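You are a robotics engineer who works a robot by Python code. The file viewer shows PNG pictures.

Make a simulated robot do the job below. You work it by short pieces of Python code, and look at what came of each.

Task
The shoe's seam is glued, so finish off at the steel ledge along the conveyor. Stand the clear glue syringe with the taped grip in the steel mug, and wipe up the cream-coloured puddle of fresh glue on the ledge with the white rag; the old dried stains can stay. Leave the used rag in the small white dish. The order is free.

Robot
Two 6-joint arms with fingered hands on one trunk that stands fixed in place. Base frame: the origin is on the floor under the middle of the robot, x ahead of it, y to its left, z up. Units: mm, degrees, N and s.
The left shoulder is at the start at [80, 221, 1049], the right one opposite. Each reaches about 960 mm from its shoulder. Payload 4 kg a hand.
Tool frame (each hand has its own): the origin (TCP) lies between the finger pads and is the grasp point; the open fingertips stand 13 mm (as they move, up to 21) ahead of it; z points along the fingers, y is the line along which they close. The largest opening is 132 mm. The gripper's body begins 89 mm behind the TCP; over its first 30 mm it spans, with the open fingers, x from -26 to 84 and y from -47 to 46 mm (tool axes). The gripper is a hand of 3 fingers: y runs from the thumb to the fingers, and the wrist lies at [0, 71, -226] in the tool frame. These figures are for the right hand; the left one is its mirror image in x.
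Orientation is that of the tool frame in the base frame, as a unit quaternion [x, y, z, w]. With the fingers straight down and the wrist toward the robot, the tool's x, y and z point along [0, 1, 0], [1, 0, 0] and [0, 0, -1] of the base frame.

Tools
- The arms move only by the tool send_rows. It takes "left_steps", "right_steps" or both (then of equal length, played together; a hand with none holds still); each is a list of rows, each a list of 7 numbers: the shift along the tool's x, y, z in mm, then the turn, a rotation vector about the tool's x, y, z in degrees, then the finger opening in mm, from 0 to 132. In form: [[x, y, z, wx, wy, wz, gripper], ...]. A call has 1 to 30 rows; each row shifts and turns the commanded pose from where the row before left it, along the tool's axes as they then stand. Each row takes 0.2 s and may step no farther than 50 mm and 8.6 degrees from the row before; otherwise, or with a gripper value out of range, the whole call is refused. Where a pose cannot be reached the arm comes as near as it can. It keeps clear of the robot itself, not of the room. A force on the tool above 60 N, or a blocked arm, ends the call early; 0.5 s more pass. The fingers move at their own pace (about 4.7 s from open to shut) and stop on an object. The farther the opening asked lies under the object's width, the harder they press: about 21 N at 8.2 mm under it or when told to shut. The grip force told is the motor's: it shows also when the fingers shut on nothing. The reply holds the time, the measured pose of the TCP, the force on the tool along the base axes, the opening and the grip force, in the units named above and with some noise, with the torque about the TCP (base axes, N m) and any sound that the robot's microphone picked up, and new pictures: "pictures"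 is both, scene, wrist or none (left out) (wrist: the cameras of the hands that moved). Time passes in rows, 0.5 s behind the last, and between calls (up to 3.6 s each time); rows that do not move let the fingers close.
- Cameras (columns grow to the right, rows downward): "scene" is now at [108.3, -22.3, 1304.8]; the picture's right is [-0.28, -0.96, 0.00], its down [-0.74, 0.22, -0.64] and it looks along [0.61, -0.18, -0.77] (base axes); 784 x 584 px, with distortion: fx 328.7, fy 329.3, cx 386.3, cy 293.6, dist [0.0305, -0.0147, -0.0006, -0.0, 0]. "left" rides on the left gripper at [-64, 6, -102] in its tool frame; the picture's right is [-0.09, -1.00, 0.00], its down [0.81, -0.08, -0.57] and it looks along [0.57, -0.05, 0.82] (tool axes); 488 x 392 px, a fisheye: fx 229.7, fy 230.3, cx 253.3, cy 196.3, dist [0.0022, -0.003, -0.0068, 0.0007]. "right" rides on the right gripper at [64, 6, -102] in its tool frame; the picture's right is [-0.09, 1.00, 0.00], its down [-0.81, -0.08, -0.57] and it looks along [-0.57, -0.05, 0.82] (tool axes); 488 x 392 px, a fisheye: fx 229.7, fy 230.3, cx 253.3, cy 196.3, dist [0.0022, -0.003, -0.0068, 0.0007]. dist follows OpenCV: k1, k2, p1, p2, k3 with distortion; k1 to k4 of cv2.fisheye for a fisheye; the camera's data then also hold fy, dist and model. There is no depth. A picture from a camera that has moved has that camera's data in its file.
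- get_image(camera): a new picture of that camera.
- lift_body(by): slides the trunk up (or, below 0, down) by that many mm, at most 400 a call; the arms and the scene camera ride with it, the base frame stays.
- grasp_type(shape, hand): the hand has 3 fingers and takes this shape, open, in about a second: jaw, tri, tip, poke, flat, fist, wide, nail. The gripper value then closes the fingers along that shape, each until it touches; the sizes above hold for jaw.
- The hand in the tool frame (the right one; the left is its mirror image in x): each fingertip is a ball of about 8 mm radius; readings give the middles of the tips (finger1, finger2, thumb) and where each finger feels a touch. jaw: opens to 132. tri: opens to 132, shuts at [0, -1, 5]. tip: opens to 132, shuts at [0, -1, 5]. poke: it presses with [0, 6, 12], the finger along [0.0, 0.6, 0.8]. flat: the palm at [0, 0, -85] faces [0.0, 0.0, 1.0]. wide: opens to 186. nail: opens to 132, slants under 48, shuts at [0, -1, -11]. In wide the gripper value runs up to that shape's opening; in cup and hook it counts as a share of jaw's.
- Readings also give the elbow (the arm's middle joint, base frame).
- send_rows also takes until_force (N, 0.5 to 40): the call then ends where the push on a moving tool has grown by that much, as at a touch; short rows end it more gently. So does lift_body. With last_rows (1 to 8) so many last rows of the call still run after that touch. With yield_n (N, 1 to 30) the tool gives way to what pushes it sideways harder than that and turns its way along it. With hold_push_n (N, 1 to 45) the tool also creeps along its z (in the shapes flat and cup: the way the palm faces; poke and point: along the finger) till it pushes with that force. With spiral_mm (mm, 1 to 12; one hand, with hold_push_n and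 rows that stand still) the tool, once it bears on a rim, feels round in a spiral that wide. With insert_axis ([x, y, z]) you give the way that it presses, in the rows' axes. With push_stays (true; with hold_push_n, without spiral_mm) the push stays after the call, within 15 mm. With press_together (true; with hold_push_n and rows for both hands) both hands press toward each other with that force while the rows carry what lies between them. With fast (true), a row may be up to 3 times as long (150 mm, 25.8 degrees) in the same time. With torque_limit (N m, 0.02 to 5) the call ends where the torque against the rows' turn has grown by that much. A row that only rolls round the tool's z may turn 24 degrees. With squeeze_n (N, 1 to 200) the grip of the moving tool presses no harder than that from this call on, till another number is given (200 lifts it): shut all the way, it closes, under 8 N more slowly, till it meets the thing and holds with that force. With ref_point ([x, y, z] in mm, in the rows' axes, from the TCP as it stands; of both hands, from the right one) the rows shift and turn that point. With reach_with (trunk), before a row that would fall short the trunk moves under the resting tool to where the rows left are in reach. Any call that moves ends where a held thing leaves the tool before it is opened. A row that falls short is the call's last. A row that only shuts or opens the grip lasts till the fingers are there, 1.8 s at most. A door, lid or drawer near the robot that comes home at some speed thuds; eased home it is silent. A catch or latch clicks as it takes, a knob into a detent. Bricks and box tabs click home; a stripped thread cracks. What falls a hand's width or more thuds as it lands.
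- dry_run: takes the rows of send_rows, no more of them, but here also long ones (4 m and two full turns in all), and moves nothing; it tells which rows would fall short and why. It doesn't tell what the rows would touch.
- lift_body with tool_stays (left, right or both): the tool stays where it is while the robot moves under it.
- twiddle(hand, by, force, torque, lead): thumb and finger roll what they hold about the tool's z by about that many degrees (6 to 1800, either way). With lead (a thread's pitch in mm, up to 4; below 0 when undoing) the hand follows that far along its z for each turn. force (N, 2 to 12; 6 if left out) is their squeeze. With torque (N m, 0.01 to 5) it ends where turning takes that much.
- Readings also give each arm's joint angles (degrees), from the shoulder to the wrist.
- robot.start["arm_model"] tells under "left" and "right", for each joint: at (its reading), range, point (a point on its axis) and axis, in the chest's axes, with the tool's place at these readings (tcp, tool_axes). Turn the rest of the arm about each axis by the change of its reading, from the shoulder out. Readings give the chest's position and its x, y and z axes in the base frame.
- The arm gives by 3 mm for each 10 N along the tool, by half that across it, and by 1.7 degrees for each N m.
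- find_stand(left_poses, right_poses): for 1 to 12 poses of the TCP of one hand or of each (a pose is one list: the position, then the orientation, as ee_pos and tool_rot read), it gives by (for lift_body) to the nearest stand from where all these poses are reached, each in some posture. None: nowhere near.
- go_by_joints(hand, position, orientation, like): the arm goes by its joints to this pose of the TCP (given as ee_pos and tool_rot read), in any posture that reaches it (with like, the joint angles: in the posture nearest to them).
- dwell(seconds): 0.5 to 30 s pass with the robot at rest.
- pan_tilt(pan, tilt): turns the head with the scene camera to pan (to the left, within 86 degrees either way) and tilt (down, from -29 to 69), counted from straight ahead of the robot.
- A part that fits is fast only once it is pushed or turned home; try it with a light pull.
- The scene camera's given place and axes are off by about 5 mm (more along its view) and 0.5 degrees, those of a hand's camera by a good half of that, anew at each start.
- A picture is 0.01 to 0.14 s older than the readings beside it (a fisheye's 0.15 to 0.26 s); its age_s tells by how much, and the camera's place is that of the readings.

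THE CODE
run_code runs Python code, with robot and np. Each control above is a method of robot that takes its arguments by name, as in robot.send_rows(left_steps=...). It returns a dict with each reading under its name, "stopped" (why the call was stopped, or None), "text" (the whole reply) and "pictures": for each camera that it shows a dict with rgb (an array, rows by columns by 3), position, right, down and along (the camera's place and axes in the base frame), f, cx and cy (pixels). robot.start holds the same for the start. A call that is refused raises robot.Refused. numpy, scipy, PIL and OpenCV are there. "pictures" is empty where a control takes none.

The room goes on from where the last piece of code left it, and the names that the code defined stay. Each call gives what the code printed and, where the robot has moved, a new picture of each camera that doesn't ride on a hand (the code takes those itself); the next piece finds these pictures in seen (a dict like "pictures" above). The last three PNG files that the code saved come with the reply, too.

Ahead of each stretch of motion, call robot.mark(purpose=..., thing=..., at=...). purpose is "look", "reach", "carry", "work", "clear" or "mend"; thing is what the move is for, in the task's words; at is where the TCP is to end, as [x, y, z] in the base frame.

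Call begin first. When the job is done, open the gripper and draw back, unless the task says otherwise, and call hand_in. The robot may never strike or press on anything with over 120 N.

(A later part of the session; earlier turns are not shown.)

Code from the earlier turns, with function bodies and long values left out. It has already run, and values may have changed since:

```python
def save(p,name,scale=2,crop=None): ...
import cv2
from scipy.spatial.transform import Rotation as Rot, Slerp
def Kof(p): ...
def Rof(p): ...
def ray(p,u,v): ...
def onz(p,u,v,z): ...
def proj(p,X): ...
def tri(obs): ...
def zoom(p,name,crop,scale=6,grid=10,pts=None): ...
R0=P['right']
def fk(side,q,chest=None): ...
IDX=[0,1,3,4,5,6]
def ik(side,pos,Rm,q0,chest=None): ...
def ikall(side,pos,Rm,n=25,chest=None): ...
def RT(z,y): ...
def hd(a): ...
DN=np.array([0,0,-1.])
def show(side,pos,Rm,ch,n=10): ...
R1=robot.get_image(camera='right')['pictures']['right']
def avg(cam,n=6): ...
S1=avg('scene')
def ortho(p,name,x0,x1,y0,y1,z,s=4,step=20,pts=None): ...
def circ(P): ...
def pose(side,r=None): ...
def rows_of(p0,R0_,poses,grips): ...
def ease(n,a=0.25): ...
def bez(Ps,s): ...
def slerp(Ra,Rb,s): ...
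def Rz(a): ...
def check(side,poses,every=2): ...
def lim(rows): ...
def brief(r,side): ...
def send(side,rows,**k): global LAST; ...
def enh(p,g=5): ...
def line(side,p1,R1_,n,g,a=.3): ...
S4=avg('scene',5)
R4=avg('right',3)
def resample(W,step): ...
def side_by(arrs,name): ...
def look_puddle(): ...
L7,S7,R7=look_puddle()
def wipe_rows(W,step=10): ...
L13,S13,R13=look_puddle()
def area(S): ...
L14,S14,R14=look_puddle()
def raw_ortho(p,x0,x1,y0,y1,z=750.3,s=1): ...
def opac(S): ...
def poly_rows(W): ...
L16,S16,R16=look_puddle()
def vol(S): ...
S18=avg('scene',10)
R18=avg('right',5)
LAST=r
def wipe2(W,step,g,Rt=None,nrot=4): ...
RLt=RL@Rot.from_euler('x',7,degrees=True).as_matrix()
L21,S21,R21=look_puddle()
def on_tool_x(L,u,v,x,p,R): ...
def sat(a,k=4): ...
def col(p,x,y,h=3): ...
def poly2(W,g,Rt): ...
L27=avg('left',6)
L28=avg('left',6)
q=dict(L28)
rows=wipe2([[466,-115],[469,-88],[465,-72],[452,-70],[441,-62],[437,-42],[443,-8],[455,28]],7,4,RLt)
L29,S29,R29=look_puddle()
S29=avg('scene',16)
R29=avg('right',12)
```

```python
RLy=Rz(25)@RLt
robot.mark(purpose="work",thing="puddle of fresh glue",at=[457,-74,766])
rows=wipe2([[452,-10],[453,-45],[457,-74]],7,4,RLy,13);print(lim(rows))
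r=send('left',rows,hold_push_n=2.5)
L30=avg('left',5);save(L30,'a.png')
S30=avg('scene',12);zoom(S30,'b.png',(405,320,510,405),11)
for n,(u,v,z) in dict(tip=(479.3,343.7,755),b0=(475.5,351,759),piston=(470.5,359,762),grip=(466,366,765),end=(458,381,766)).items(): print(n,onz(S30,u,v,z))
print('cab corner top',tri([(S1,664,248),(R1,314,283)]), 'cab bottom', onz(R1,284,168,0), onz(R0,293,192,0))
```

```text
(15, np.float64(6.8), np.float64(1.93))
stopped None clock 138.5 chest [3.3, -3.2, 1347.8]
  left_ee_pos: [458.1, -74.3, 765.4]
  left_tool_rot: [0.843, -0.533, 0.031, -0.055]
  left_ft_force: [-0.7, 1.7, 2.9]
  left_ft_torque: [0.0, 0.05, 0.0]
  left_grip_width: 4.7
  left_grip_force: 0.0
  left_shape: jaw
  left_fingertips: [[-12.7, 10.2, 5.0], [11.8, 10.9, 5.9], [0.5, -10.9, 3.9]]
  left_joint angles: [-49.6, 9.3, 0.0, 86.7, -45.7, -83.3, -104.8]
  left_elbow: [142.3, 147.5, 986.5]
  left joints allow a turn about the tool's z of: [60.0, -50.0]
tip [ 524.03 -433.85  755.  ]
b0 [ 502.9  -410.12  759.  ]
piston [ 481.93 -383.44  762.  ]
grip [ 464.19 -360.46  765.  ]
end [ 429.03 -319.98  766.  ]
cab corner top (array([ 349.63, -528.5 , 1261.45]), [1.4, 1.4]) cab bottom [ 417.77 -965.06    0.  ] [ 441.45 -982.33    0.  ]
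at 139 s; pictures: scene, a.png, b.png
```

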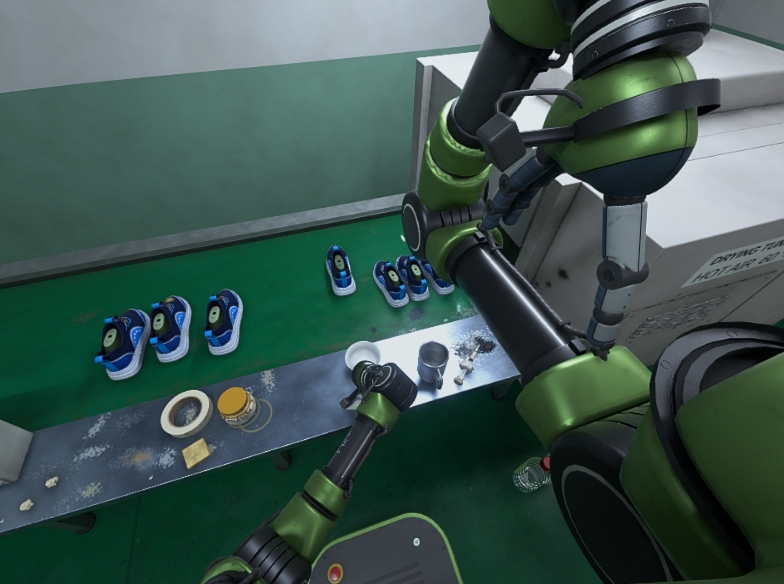

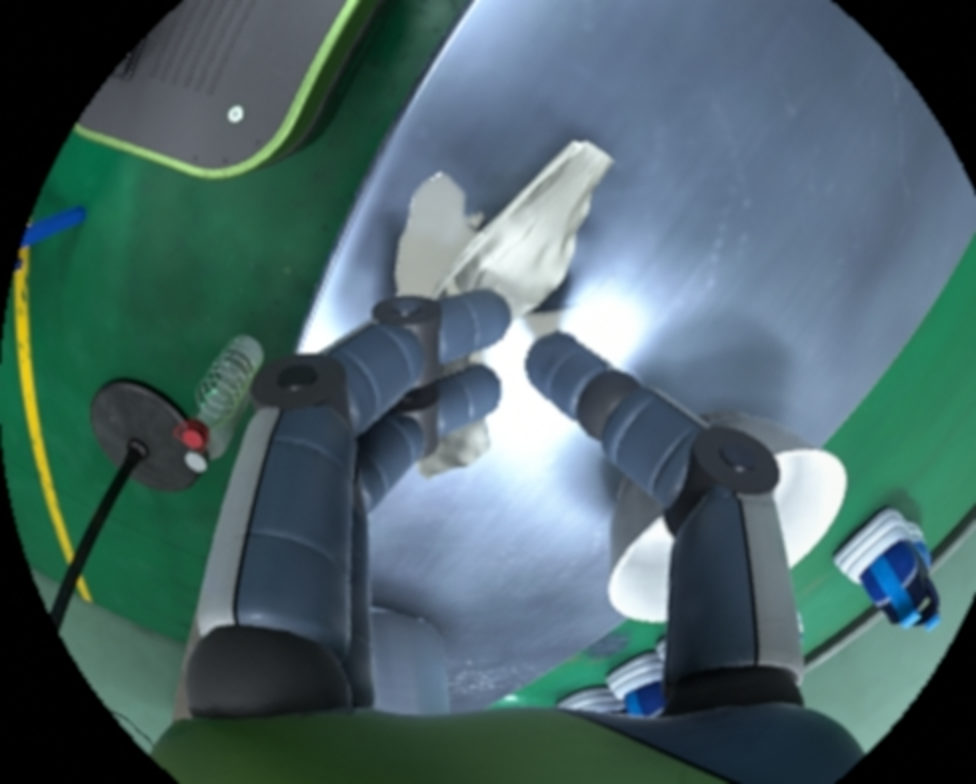

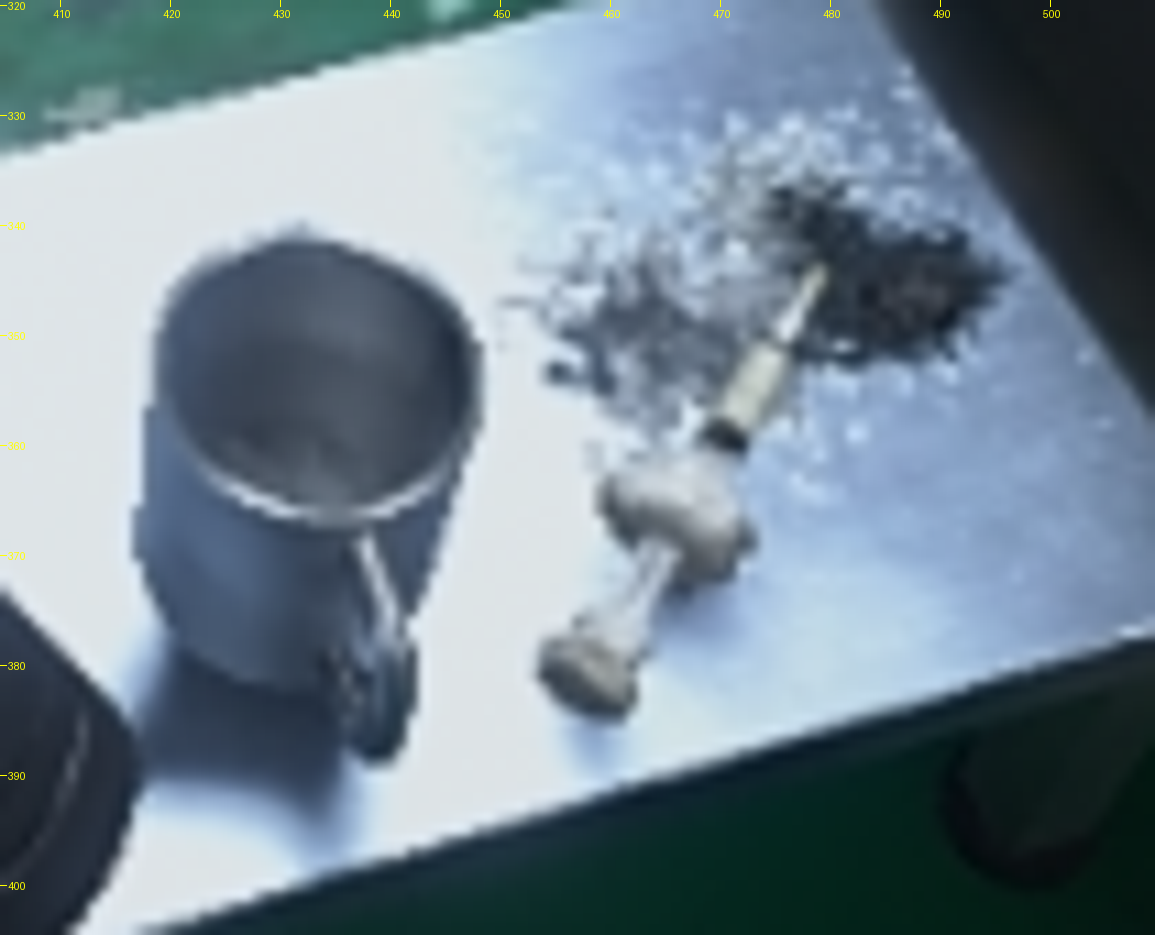

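```python
ch=np.array(LAST['chest position']);q0=np.array(LAST['right_joint angles'])
Rg=RT(DN,hd(212));pg=np.array([443,-342,880.])
q1,e=ik('right',pg,Rg,[27,0,0,115,-145,90,-55],ch);print(q1,e)
def sm(s,a,b): t=np.clip((s-a)/(b-a),0,1);return t*t*(3-2*t)*.5+t*.5
def jpath(side,qa,qb,win,pa,Ra,pb,Rb,bump=None,N=300):
    out=[];P0,R0_,_=fk(side,qa,ch);P1,R1_,_=fk(side,qb,ch)
    for s in np.linspace(0,1,N):
        q=qa+(qb-qa)*np.array([sm(s,*w) for w in win])
        if bump is not None: q=q+np.array(bump)*np.sin(np.pi*s)
        p,R,pts=fk(side,q,ch)
        p=p+(pa-P0)*(1-s)+(pb-P1)*s;R=R@slerp(R0_.T@Ra,R1_.T@Rb,s)
        out.append((p,R,q,pts))
    return out
def pick(path,dmax=42,amax=8.0,n=None,a=.15):
    c=[0]
    for A,B in zip(path[:-1],path[1:]):
        c.append(c[-1]+max(np.linalg.norm(B[0]-A[0])/dmax,np.degrees(Rot.from_matrix(A[1].T@B[1]).magnitude())/amax))
    c=np.array(c);n=n or int(np.ceil(c[-1]/(1-a)))
    return [path[min(len(path)-1,int(np.argmin(abs(c-s*c[-1]))))] for s in ease(n,a)],c[-1]
pa,Ra=pose('right')
for win5,bump in [((0,1),0),((0,.7),0),((0.0,.6),-10),((0.1,.8),-10)]:
    win=[(0.2,1),(0,1),(0,1),(0,1),win5,(0,1),(0,1)]
    path=jpath('right',q0,q1,win,pa,Ra,pg,Rg,[0,0,0,bump,0,0,0])
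    sel,c=pick(path)
    rows=rows_of(pa,Ra,[(s[0],s[1]) for s in sel],100)
    print(win5,bump,c,lim(rows),robot.dry_run(right_steps=rows[:30])['text'][:260])
for s in sel[::2]: print(s[0].round(0),s[1][:,2],s[2][IDX].round(0),'wr',s[3][5].round(0))
```

```text
[  27.3    -2.47    0.    121.59 -146.36   95.02  -48.91] 3.263866971044143e-13
(0, 1) 0 23.315538550766597 (28, np.float64(44.2), np.float64(8.17)) every row is in reach
right fingertips at the last pose, as now bent (base frame): [[384.0, -393.0, 878.0], [372.0, -372.0, 878.0], [504.0, -304.0, 878.0]]
(0, 0.7) 0 26.099245625283597 (31, np.float64(45.9), np.float64(8.54)) every row is in reach
right fingertips at the last pose, as now bent (base frame): [[387.0, -393.0, 880.0], [374.0, -372.0, 880.0], [507.0, -304.0, 882.0]]
(0.0, 0.6) -10 27.164769610516004 (32, np.float64(43.6), np.float64(8.71)) every row is in reach
right fingertips at the last pose, as now bent (base frame): [[400.0, -391.0, 885.0], [388.0, -370.0, 885.0], [520.0, -301.0, 886.0]]
(0.1, 0.8) -10 25.687852171502332 (31, np.float64(44.5), np.float64(8.51)) every row is in reach
right fingertips at the last pose, as now bent (base frame): [[388.0, -392.0, 879.0], [376.0, -372.0, 879.0], [509.0, -303.0, 880.0]]
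[ 263. -217. 1395.] [-0.02  0.01 -1.  ] [ -1.  77. 130.  -1. 112.   0.] wr [ 335. -220. 1622.]
[ 268. -214. 1394.] [-0.13  0.03 -0.99] [ -1.  73. 127.  -1. 112.  -2.] wr [ 364. -220. 1611.]
[ 277. -183. 1389.] [-0.29  0.13 -0.95] [ -1.  68. 124.  -9. 110.  -5.] wr [ 408. -219. 1585.]
[ 299. -141. 1381.] [-0.38  0.29 -0.88] [ -0.  62. 122. -22. 109.  -9.] wr [ 445. -223. 1550.]
[ 333. -108. 1368.] [-0.39  0.43 -0.81] [  1.  57. 120. -35. 108. -12.] wr [ 472. -234. 1515.]
[ 379.  -84. 1347.] [-0.34  0.55 -0.76] [  3.  52. 119. -49. 107. -15.] wr [ 494. -247. 1476.]
[ 430.  -74. 1315.] [-0.24  0.63 -0.74] [  5.  46. 117. -63. 106. -19.] wr [ 509. -263. 1436.]
[ 479.  -78. 1273.] [-0.13  0.65 -0.75] [  7.  42. 116. -76. 105. -22.] wr [ 518. -279. 1396.]
[ 525. -100. 1219.] [-0.01  0.62 -0.78] [  9.  36. 116. -89. 104. -25.] wr [ 521. -297. 1353.]
[ 560. -138. 1154.] [ 0.08  0.53 -0.84] [  12.   31.  115. -104.  102.  -28.] wr [ 518. -315. 1308.]
[ 574. -187. 1088.] [ 0.13  0.41 -0.9 ] [  14.   25.  115. -117.  101.  -32.] wr [ 508. -333. 1264.]
[ 569. -239. 1028.] [ 0.13  0.26 -0.96] [  17.   20.  116. -129.  100.  -35.] wr [ 493. -348. 1225.]
[ 544. -294.  970.] [ 0.08  0.11 -0.99] [  20.   14.  116. -140.   99.  -39.] wr [ 470. -362. 1185.]
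[ 500. -331.  919.] [ 0.02  0.02 -1.  ] [  23.    7.  118. -146.   97.  -43.] wr [ 436. -374. 1143.]
[ 459. -340.  888.] [-0.    0.01 -1.  ] [  26.    0.  120. -146.   96.  -47.] wr [ 399. -379. 1113.]
[ 443. -342.  880.] [-0. -0. -1.] [  27.   -2.  122. -146.   95.  -49.] wr [ 383. -379. 1106.]
at 139 s; pictures: scene
```

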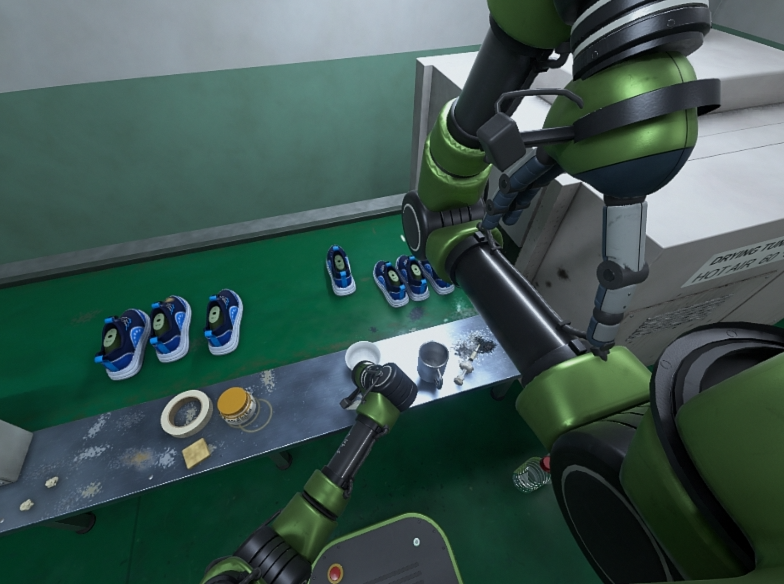

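```python
win=[(0.2,1),(0,1),(0,1),(0,1),(0,1),(0,1),(0,1)]
sel,c=pick(jpath('right',q0,q1,win,pa,Ra,pg,Rg))
for s in sel[::3]: print(s[0].round(0),'cam',(s[0]+s[1]@[84,6,-102]).round(0),'wr',s[3][5].round(0))
rows=rows_of(pa,Ra,[(s[0],s[1]) for s in sel],np.linspace(128,44,len(sel)));print(lim(rows))
assert min((s[0]+s[1]@[84,6,-102])[1] for s in sel)>-470
t=robot.dry_run(right_steps=rows)['text'];print(t)
if 'fall short' not in t:
    robot.mark(purpose="reach",thing="glue syringe",at=pg.tolist())
    r=send('right',rows)
    G1=avg('right',8);save(G1,'a.png');ortho(G1,'b.png',390,560,-470,-210,763,4.5,10)
    L31=avg('left',4);save(L31,'c.png');print(r['left_ee_pos'],r['left_ft_force'])
```

```text
[ 263. -215. 1394.] cam [ 270. -132. 1497.] wr [ 333. -220. 1622.]
[ 268. -172. 1381.] cam [ 302. -107. 1490.] wr [ 367. -220. 1592.]
[ 301. -112. 1360.] cam [ 371.  -83. 1468.] wr [ 415. -228. 1533.]
[ 362.  -79. 1329.] cam [ 452.  -92. 1426.] wr [ 449. -252. 1468.]
[ 439.  -80. 1273.] cam [ 526. -133. 1358.] wr [ 468. -282. 1396.]
[ 505. -119. 1188.] cam [ 575. -200. 1267.] wr [ 470. -315. 1320.]
[ 534. -184. 1090.] cam [ 584. -275. 1172.] wr [ 456. -343. 1248.]
[ 519. -258.  990.] cam [ 557. -346. 1081.] wr [ 430. -365. 1182.]
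[ 469. -321.  907.] cam [ 506. -400. 1007.] wr [ 397. -377. 1125.]
[ 443. -342.  880.] cam [ 482. -416.  982.] wr [ 383. -379. 1106.]
(28, np.float64(44.2), np.float64(8.17))
every row is in reach
right fingertips at the last pose, as now bent (base frame): [[384.0, -393.0, 878.0], [372.0, -372.0, 878.0], [504.0, -304.0, 878.0]]
stopped None clock 145.6 chest [2.8, -0.3, 1347.0]
  right_ee_pos: [439.3, -344.1, 883.3]
  right_tool_rot: [0.874, -0.486, -0.001, 0.0]
  right_ft_force: [0.5, -0.1, 1.0]
  right_ft_torque: [-0.02, -0.01, -0.01]
  right_grip_width: 43.8
  right_grip_force: 0.2
  right_shape: jaw
  right_fingertips: [[11.9, 29.3, 6.2], [-11.8, 29.6, 6.3], [-0.6, -31.1, 4.9]]
  right_joint angles: [28.1, -2.3, 0.0, 122.2, -146.0, 95.8, -49.0]
  right_elbow: [99.8, -233.1, 969.3]
  right joints allow a turn about the tool's z of: [30.0, -30.0]
[458.0, -74.7, 765.3] [-0.6, 1.0, 4.0]
at 146 s; pictures: scene, a.png, b.png, c.png
```

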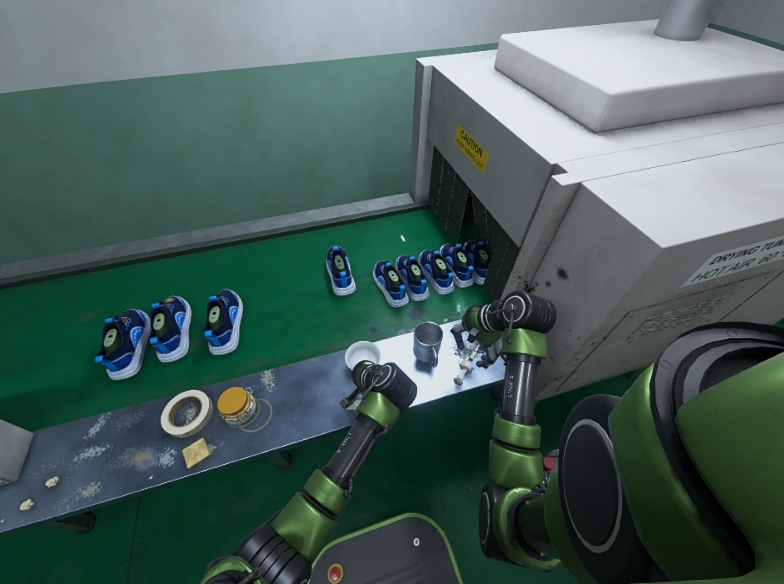

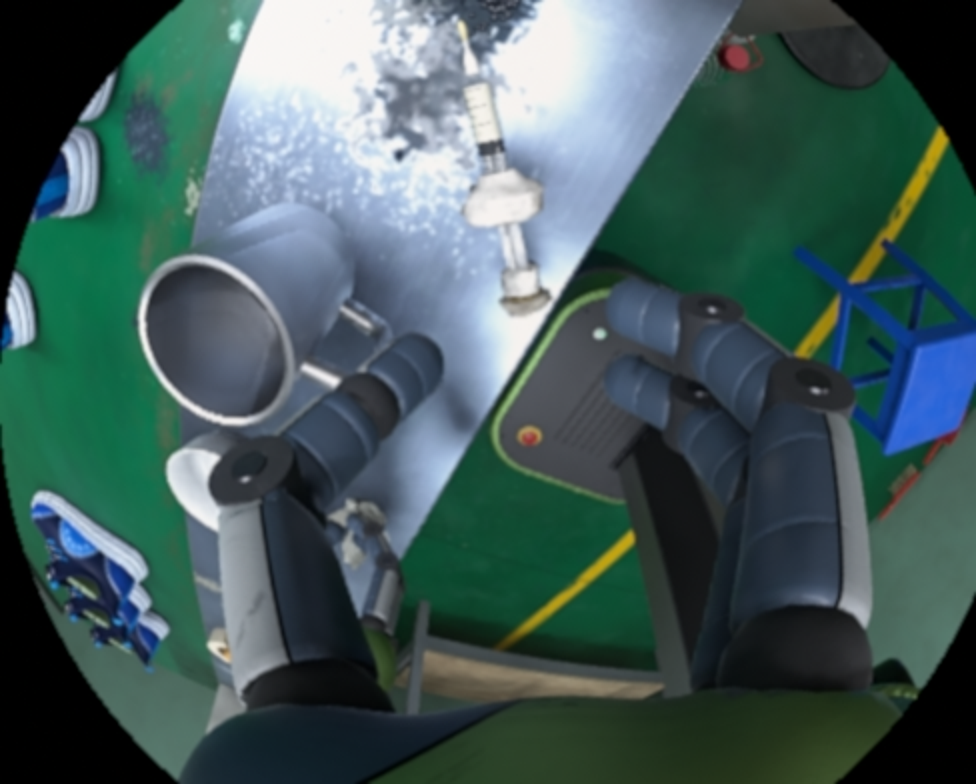

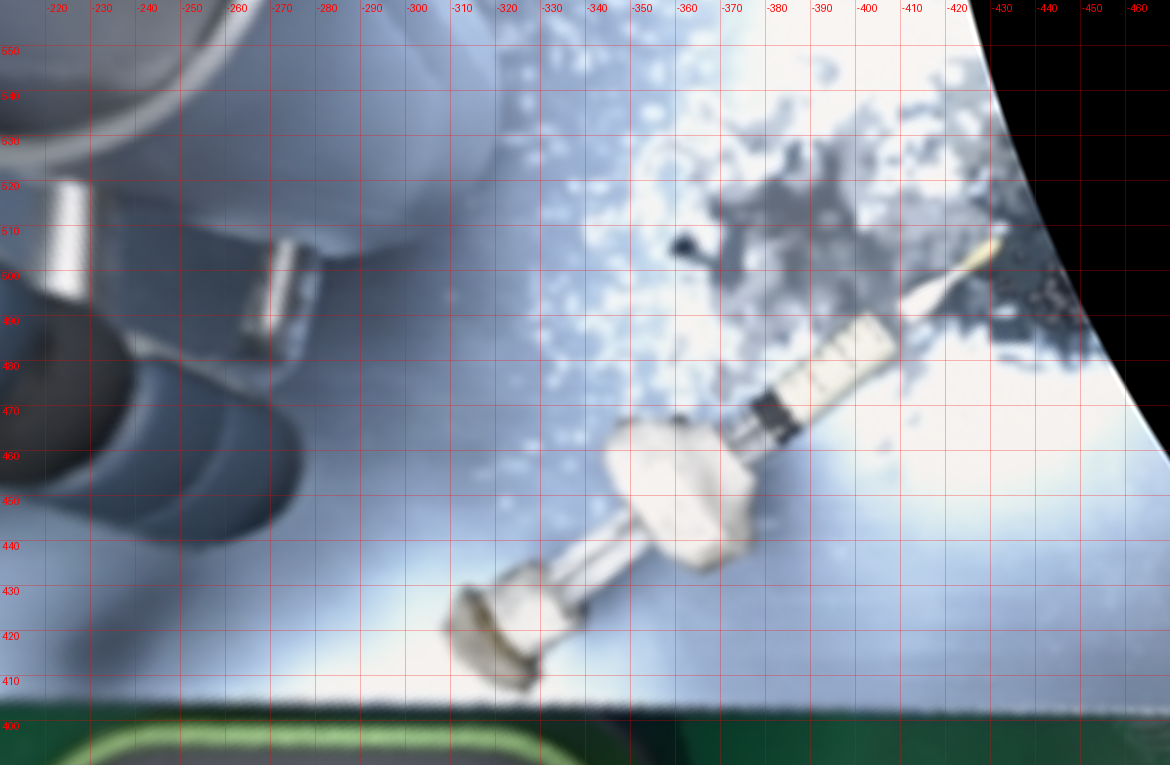

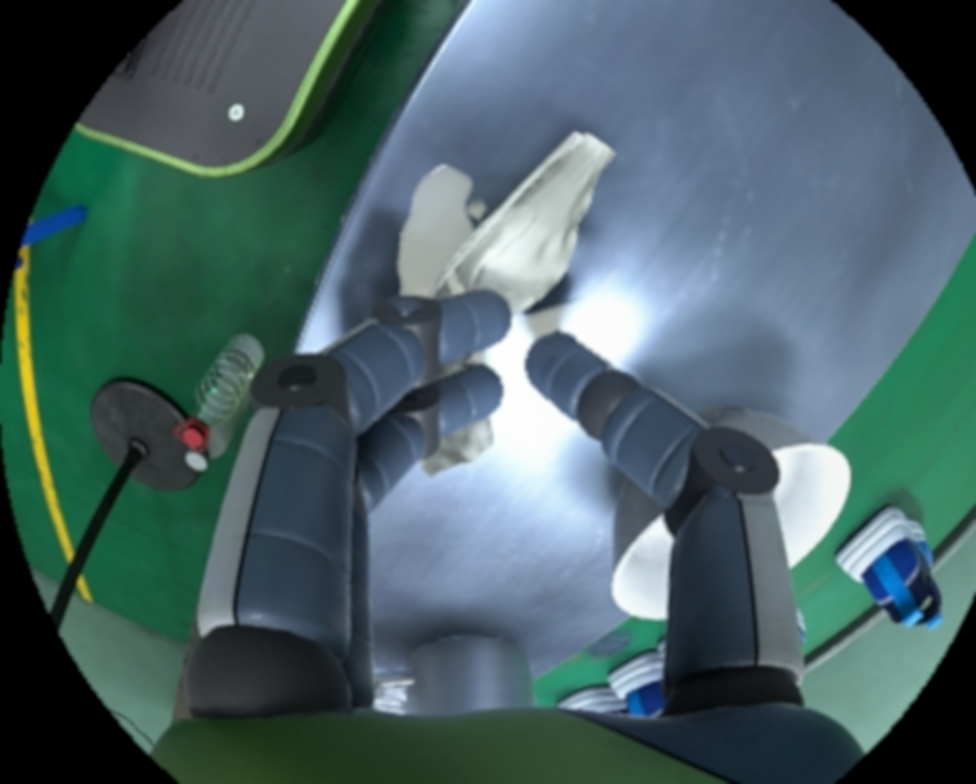

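```python
print(r['text'])
S31=avg('scene',12);G1=avg('right',10)
zoom(S31,'a.png',(400,305,510,405),10)
zoom(G1,'b.png',(55,90,215,230),6)
zoom(G1,'c.png',(200,0,310,170),6)
print(G1['position'],S31['position'],S30['position'])
```

```text
clock: 145.6
left_ee_pos: [458.0, -74.7, 765.3]
left_tool_rot: [0.843, -0.534, 0.032, -0.053]
left_ft_force: [-0.6, 1.0, 4.0]
left_ft_torque: [0.02, 0.04, 0.01]
left_grip_width: 4.5
left_grip_force: 0.0
left_shape: jaw
left_fingertips: [[-12.7, 10.2, 5.0], [11.2, 10.2, 6.2], [0.5, -10.9, 3.9]]
left_joint angles: [-49.5, 9.4, 0.0, 86.5, -45.5, -83.1, -104.8]
left_elbow: [145.2, 147.6, 982.0]
right_ee_pos: [439.3, -344.1, 883.3]
right_tool_rot: [0.874, -0.486, -0.001, 0.0]
right_ft_force: [0.5, -0.1, 1.0]
right_ft_torque: [-0.02, -0.01, -0.01]
right_grip_width: 43.8
right_grip_force: 0.2
right_shape: jaw
right_fingertips: [[11.9, 29.3, 6.2], [-11.8, 29.6, 6.3], [-0.6, -31.1, 4.9]]
right_joint angles: [28.1, -2.3, 0.0, 122.2, -146.0, 95.8, -49.0]
right_elbow: [99.8, -233.1, 969.3]
right joints allow a turn about the tool's z of: [30.0, -30.0]
trunk travel left (down, up): [-601.0, 239.0]
chest position: [2.8, -0.3, 1347.0]
chest axes: [[1.0, 0.0, -0.0013], [0.0, 1.0, 0.0009], [0.0013, -0.0009, 1.0]]
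head pan, tilt: [-16.4, 50.1]
[ 468.4 -401.4  982.4] [ 108.1  -23.8 1604.4] [ 109.4  -23.4 1604.3]
at 146 s; pictures: a.png, b.png, c.png
```

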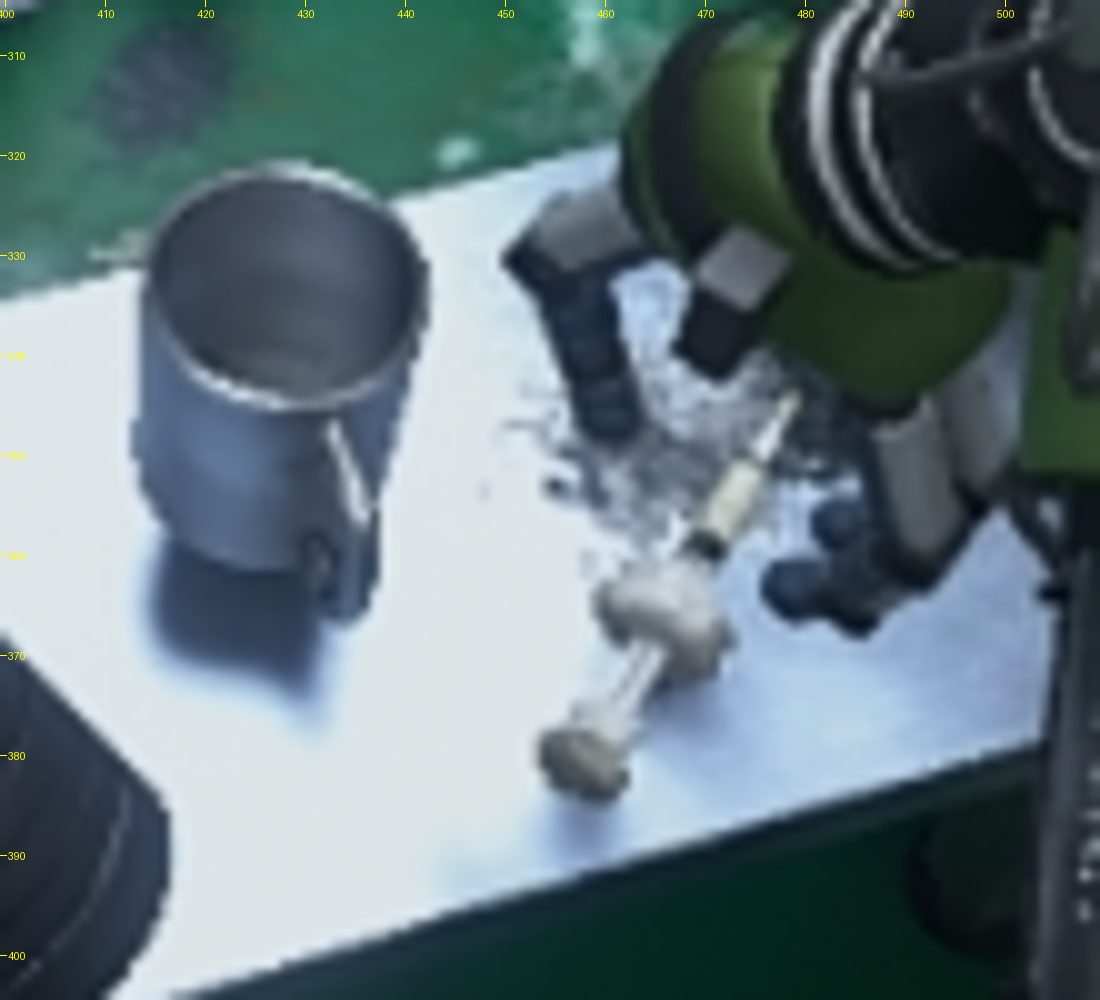

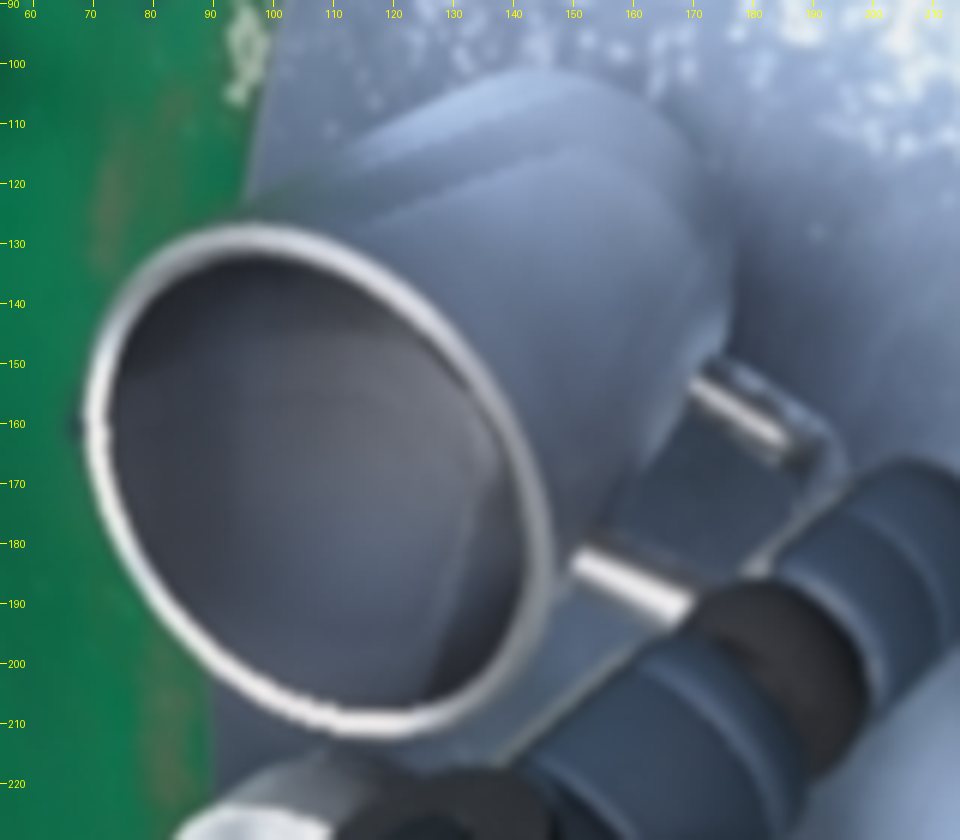

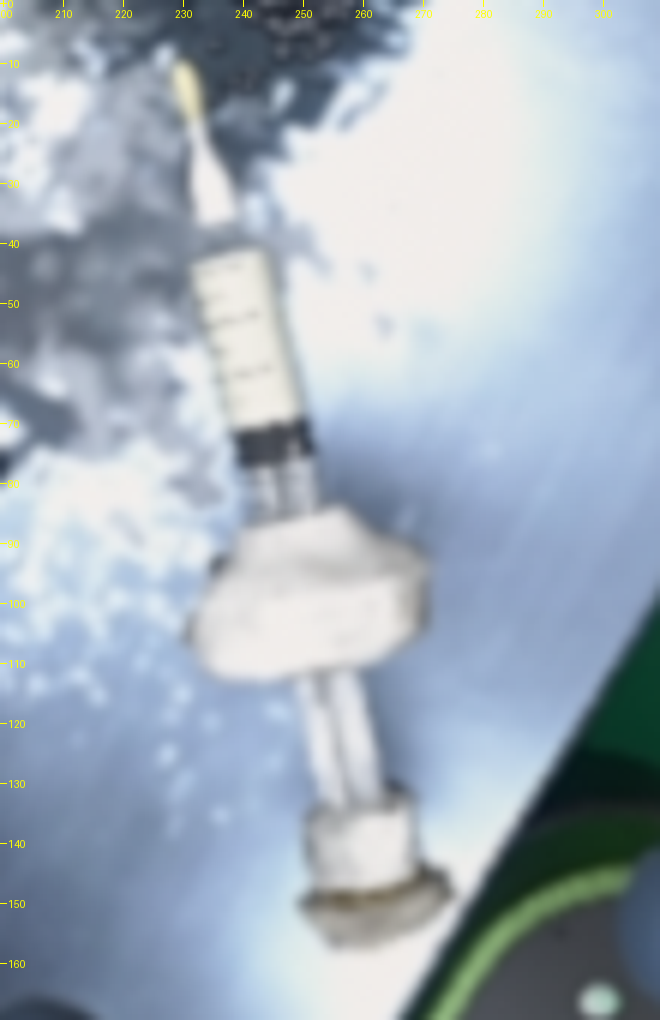

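```python
p,R=pose('right');tips=[p+R@np.array(t) for t in LAST['right_fingertips']]
print('tips in scene',proj(S31,tips),'in hand',proj(G1,tips))
rimG=[(68.7,158),(74,140),(85,130),(97,127),(115,132),(132,145),(143,165),(146.3,182),(143,198),(132,209),(116,212.2),(98,207.5),(83,195),(72,176)]
rimS=[(413.5,332),(417,324),(427,320.5),(437.5,324),(442.4,333),(438.5,342.5),(429,345.8),(418.5,341.8)]
for z in (840,845,850,855): print(z,circ([onz(G1,u,v,z) for u,v in rimG]),circ([onz(S31,u,v,z) for u,v in rimS]))
for n,(a,b) in dict(tip=((230,10),(479,343.7)),piston=((245,73.7),(470.2,358.7)),grip=((251,100),(465.7,365.8)),knob=((262,150),(457.7,380.8)),dot=((200,78),(455.3,353))).items():
    print(n,tri([(G1,*a),(S31,*b)]))
print('dot',onz(G1,200,78,750.3),onz(S31,455.3,353,750.3))
print('edge',[onz(G1,u,v,750.3).round(1) for u,v in [(309.5,98),(266,169),(368,3),(204,276)]],[onz(S31,u,v,750.3).round(1) for u,v in [(417,404),(500,379)]])
print('back',[onz(G1,u,v,750.3).round(1) for u,v in [(101,92),(95,122),(131,3)]],[onz(S31,u,v,750.3).round(1) for u,v in [(401,334.3),(460,319)]])
```

```text
tips in scene [[485.31 358.87]
 [480.31 365.47]
 [461.8  347.58]] in hand [[309.2  157.17]
 [308.34 194.82]
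 [198.56 188.28]]
840 (array([ 544.31, -277.1 ]), np.float64(40.71780699936563)) (array([ 553.33, -273.94]), np.float64(40.4851299049987))
845 (array([ 541.65, -281.47]), np.float64(39.28810871989359)) (array([ 550.41, -272.3 ]), np.float64(40.2203135136772))
850 (array([ 538.98, -285.83]), np.float64(37.85841044041784)) (array([ 547.5 , -270.67]), np.float64(39.955497122357315))
855 (array([ 536.32, -290.2 ]), np.float64(36.4287121609523)) (array([ 544.59, -269.03]), np.float64(39.69068073104129))
tip (array([ 508.03, -425.94,  778.45]), [5.9, 5.9])
piston (array([ 471.4 , -379.86,  778.06]), [5.3, 5.3])
grip (array([ 456.21, -359.89,  774.53]), [5.5, 5.5])
knob (array([ 423.34, -320.05,  772.75]), [4.4, 4.4])
dot (array([ 511.01, -356.4 ,  751.58]), [5.7, 5.7])
dot [ 506.17 -359.09  750.3 ] [ 517.08 -354.7   750.3 ]
edge [array([ 398.8, -389.1,  750.3]), array([ 399.9, -295.5,  750.3]), array([ 397.7, -515.7,  750.3]), array([398. , -62.5, 750.3])] [array([ 405.7, -195.2,  750.3]), array([ 407.7, -439.7,  750.3])]
back [array([ 614.3, -307.5,  750.3]), array([ 615.6, -268.2,  750.3]), array([ 611.5, -413.1,  750.3])] [array([ 623.4, -221.8,  750.3]), array([ 625.2, -419.2,  750.3])]
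at 146 s; pictures: none, as the robot has not moved
```

```python
def shifted(p,d):
    q=dict(p);q['position']=np.array(p['position'])+d;return q
a=raw_ortho(G1,490,560,-425,-340,s=2)[0];b=raw_ortho(S30,490,560,-425,-340,s=2)[0]
side_by([ortho(X,None,400,570,-460,-300,750.3,4,10) for X in (G1,shifted(S30,[-9,-5,0]))],'a.png')
for d in ([-9,-5,0],[-8,-4,0],[-11,-4.5,0]):
  Sx=shifted(S31,d)
  for n,(a,b) in dict(tip=((230,10),(479,343.7)),piston=((245,73.7),(470.2,358.7)),grip=((251,99),(465.7,365.8)),cap=((262,150),(457.7,380.8))).items():
    print(n,tri([(G1,*a),(Sx,*b)]))
zoom(L27,'b.png',(205,285,275,345),12);zoom(L28,'c.png',(185,295,255,355),12)
```

```text
tip (array([ 505.18, -430.  ,  773.54]), [0.9, 0.9])
piston (array([ 467.61, -382.92,  775.13]), [0.3, 0.3])
grip (array([ 452.65, -363.31,  770.76]), [0.6, 0.6])
cap (array([ 419.1 , -322.65,  770.7 ]), [0.7, 0.7])
tip (array([ 505.74, -429.54,  773.37]), [1.6, 1.6])
piston (array([ 468.13, -382.44,  774.96]), [1.0, 1.0])
grip (array([ 453.17, -362.82,  770.61]), [1.3, 1.3])
cap (array([ 419.6 , -322.13,  770.57]), [0.0, 0.0])
tip (array([ 505.4 , -430.89,  769.87]), [0.3, 0.3])
piston (array([ 467.15, -383.1 ,  772.69]), [0.3, 0.3])
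grip (array([ 452.04, -363.32,  768.57]), [0.0, 0.0])
cap (array([ 418.25, -322.4 ,  768.94]), [1.3, 1.3])
at 146 s; pictures: a.png, b.png, c.png
```

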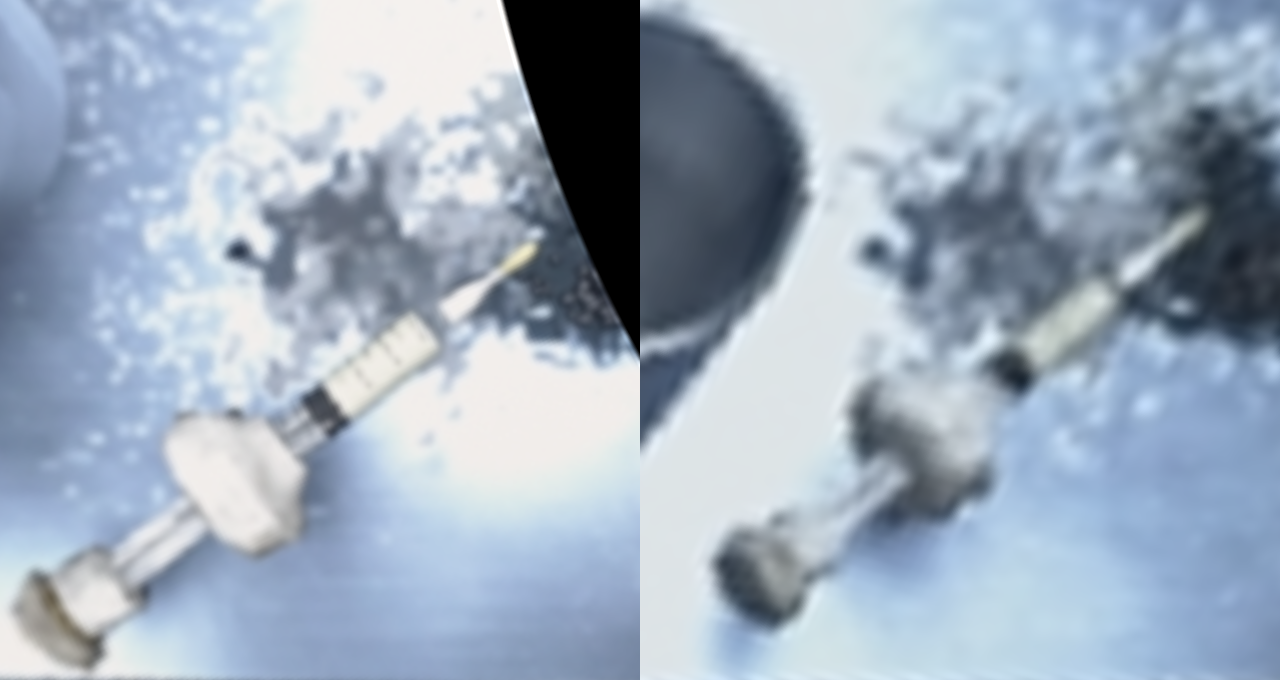

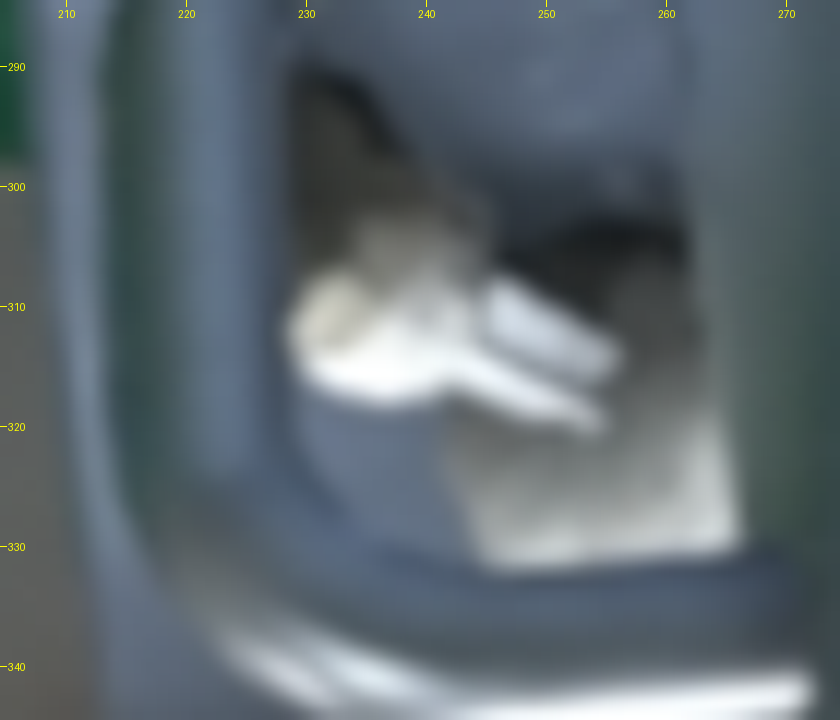

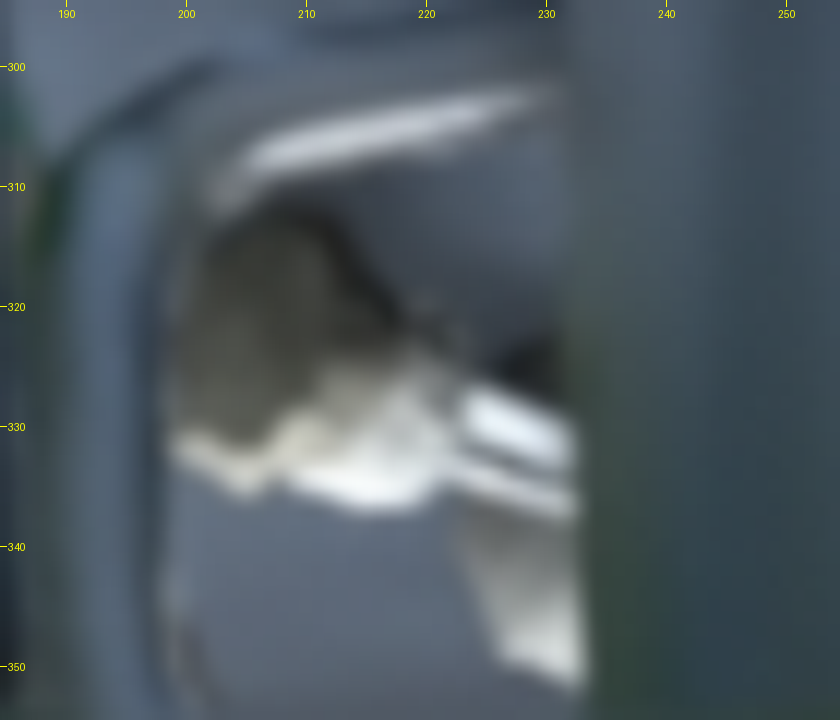

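```python
Gx=shifted(G1,[7,1,0])
print(tri([(Gx,257.7,134),(L27,244,311.5),(L28,222.5,330.5)]),tri([(Gx,253.7,111.5),(L27,254.5,317)]))
K=[onz(G1,u,v,z) for u,v,z in [(262.5,153,765),(261,147.5,765.5),(257.7,134,766),(253.7,111.5,767.5),(247,85,769),(245,73.7,770),(237.7,42,772),(230,10,774)]]
u_=(K[-1]-K[0]);Ls=np.linalg.norm(u_);u_/=Ls;print(np.array(K),Ls,u_,np.degrees(np.arctan2(u_[1],u_[0])),[round((k-K[0])@u_,1) for k in K])
ch=np.array(LAST['chest position'])
def Rgrasp(hdg,t): return RT(DN*np.cos(np.radians(t))+hd(hdg)*np.sin(np.radians(t)),hd(hdg-90))
def Rplace(h,pitch): return RT(hd(h)*np.cos(np.radians(pitch))+DN*np.sin(np.radians(pitch)),hd(h+90))
qg,e=ik('right',np.array([432,-339,770.]),Rgrasp(-51,15),LAST['right_joint angles'],ch);print(qg,e)
for h in (30,45,60,75,90):
    q,e=ik('right',np.array([545,-272,880.]),Rplace(h,25),[30,-10,0,105,-130,55,0],ch);print(h,q.round(0),round(e,1),fk('right',q,ch)[2][[3,5]].round(0).tolist())
    q,e=ik('right',np.array([545,-272,990.]),Rplace(h,15),[30,-10,0,105,-130,55,0],ch);print('  up',q.round(0),round(e,1),fk('right',q,ch)[2][[3,5]].round(0).tolist())
```

```text
(array([ 439.5 , -334.32,  769.98]), [1.5, 1.0, 1.9]) (array([ 451.95, -352.77,  769.93]), [0.4, 0.4])
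[[ 416.28 -317.28  765.  ]
 [ 420.6  -322.28  765.5 ]
 [ 430.3  -334.01  766.  ]
 [ 444.26 -353.29  767.5 ]
 [ 461.15 -373.79  769.  ]
 [ 467.38 -382.64  770.  ]
 [ 485.73 -406.35  772.  ]
 [ 504.45 -430.52  774.  ]] 143.80867883415414 [ 0.61 -0.79  0.06] -52.094349951200556 [np.float64(0.0), np.float64(6.6), np.float64(21.8), np.float64(45.7), np.float64(72.3), np.float64(83.1), np.float64(113.2), np.float64(143.8)]
[  24.33  -14.91    0.    113.3  -148.82   69.42  -72.32] 2.8513050067674754e-13
30 [  20.  -18.    0.  113. -164.   26.   56.] 0.0 [[9.0, -195.0, 978.0], [333.0, -313.0, 975.0]]
  up [  22.  -18.    0.  126. -158.   32.   59.] 0.0 [[9.0, -191.0, 978.0], [321.0, -320.0, 1048.0]]
45 [  28.  -12.    0.  108. -131.   40.   21.] 0.0 [[48.0, -203.0, 972.0], [350.0, -367.0, 975.0]]
  up [  31.  -11.    0.  120. -129.   46.   32.] 0.0 [[53.0, -204.0, 972.0], [341.0, -376.0, 1048.0]]
60 [  33.   -4.    0.  101. -119.   56.    6.] 0.0 [[92.0, -228.0, 971.0], [382.0, -414.0, 975.0]]
  up [  35.   -2.    0.  112. -116.   61.   20.] 0.0 [[100.0, -234.0, 971.0], [375.0, -425.0, 1048.0]]
75 [  34.    5.    0.   91. -113.   70.   -2.] 0.0 [[138.0, -259.0, 977.0], [424.0, -451.0, 975.0]]
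  up [  36.    6.    0.  101. -108.   75.   13.] 0.0 [[146.0, -268.0, 979.0], [420.0, -464.0, 1048.0]]
90 [  33.   14.    0.   80. -110.   82.  -10.] 0.0 [[186.0, -289.0, 992.0], [474.0, -476.0, 975.0]]
  up [  34.   15.    0.   90. -103.   87.    6.] 0.0 [[194.0, -298.0, 996.0], [474.0, -490.0, 1048.0]]
at 146 s; pictures: none, as the robot has not moved
```

```python
Rg=Rgrasp(-52,8);pgr=np.array([432.8,-338.6,768.])-Rg[:,2]*5
robot.mark(purpose="reach",thing="glue syringe",at=pgr.round().tolist())
rows=line('right',pgr+[0,0,30],Rg,6,42);print(lim(rows))
r=send('right',rows)
G2=avg('right',8);p,R=pose('right');tips=[p+R@np.array(t) for t in LAST['right_fingertips']]
save(G2,'a.png');ortho(G2,'b.png',390,530,-450,-290,768,6,10,pts=tips+[p+R[:,2]*5]);zoom(G2,'c.png',(190,0,330,220),5)
```

```text
(6, np.float64(19.2), np.float64(2.41))
stopped None clock 147.3 chest [2.5, -0.2, 1347.1]
  right_ee_pos: [434.0, -337.9, 802.6]
  right_tool_rot: [0.896, -0.438, 0.063, 0.033]
  right_ft_force: [-0.6, 0.0, -0.2]
  right_ft_torque: [0.02, -0.01, -0.01]
  right_grip_width: 42.2
  right_grip_force: 0.0
  right_shape: jaw
  right_fingertips: [[11.9, 29.3, 6.2], [-11.8, 29.6, 6.3], [-0.2, -29.9, 4.3]]
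  right_joint angles: [25.7, -10.5, 0.0, 116.0, -147.8, 80.5, -64.9]
  right_elbow: [54.8, -208.3, 972.9]
  right joints allow a turn about the tool's z of: [30.0, -50.0]
at 147 s; pictures: scene, a.png, b.png, c.png
```

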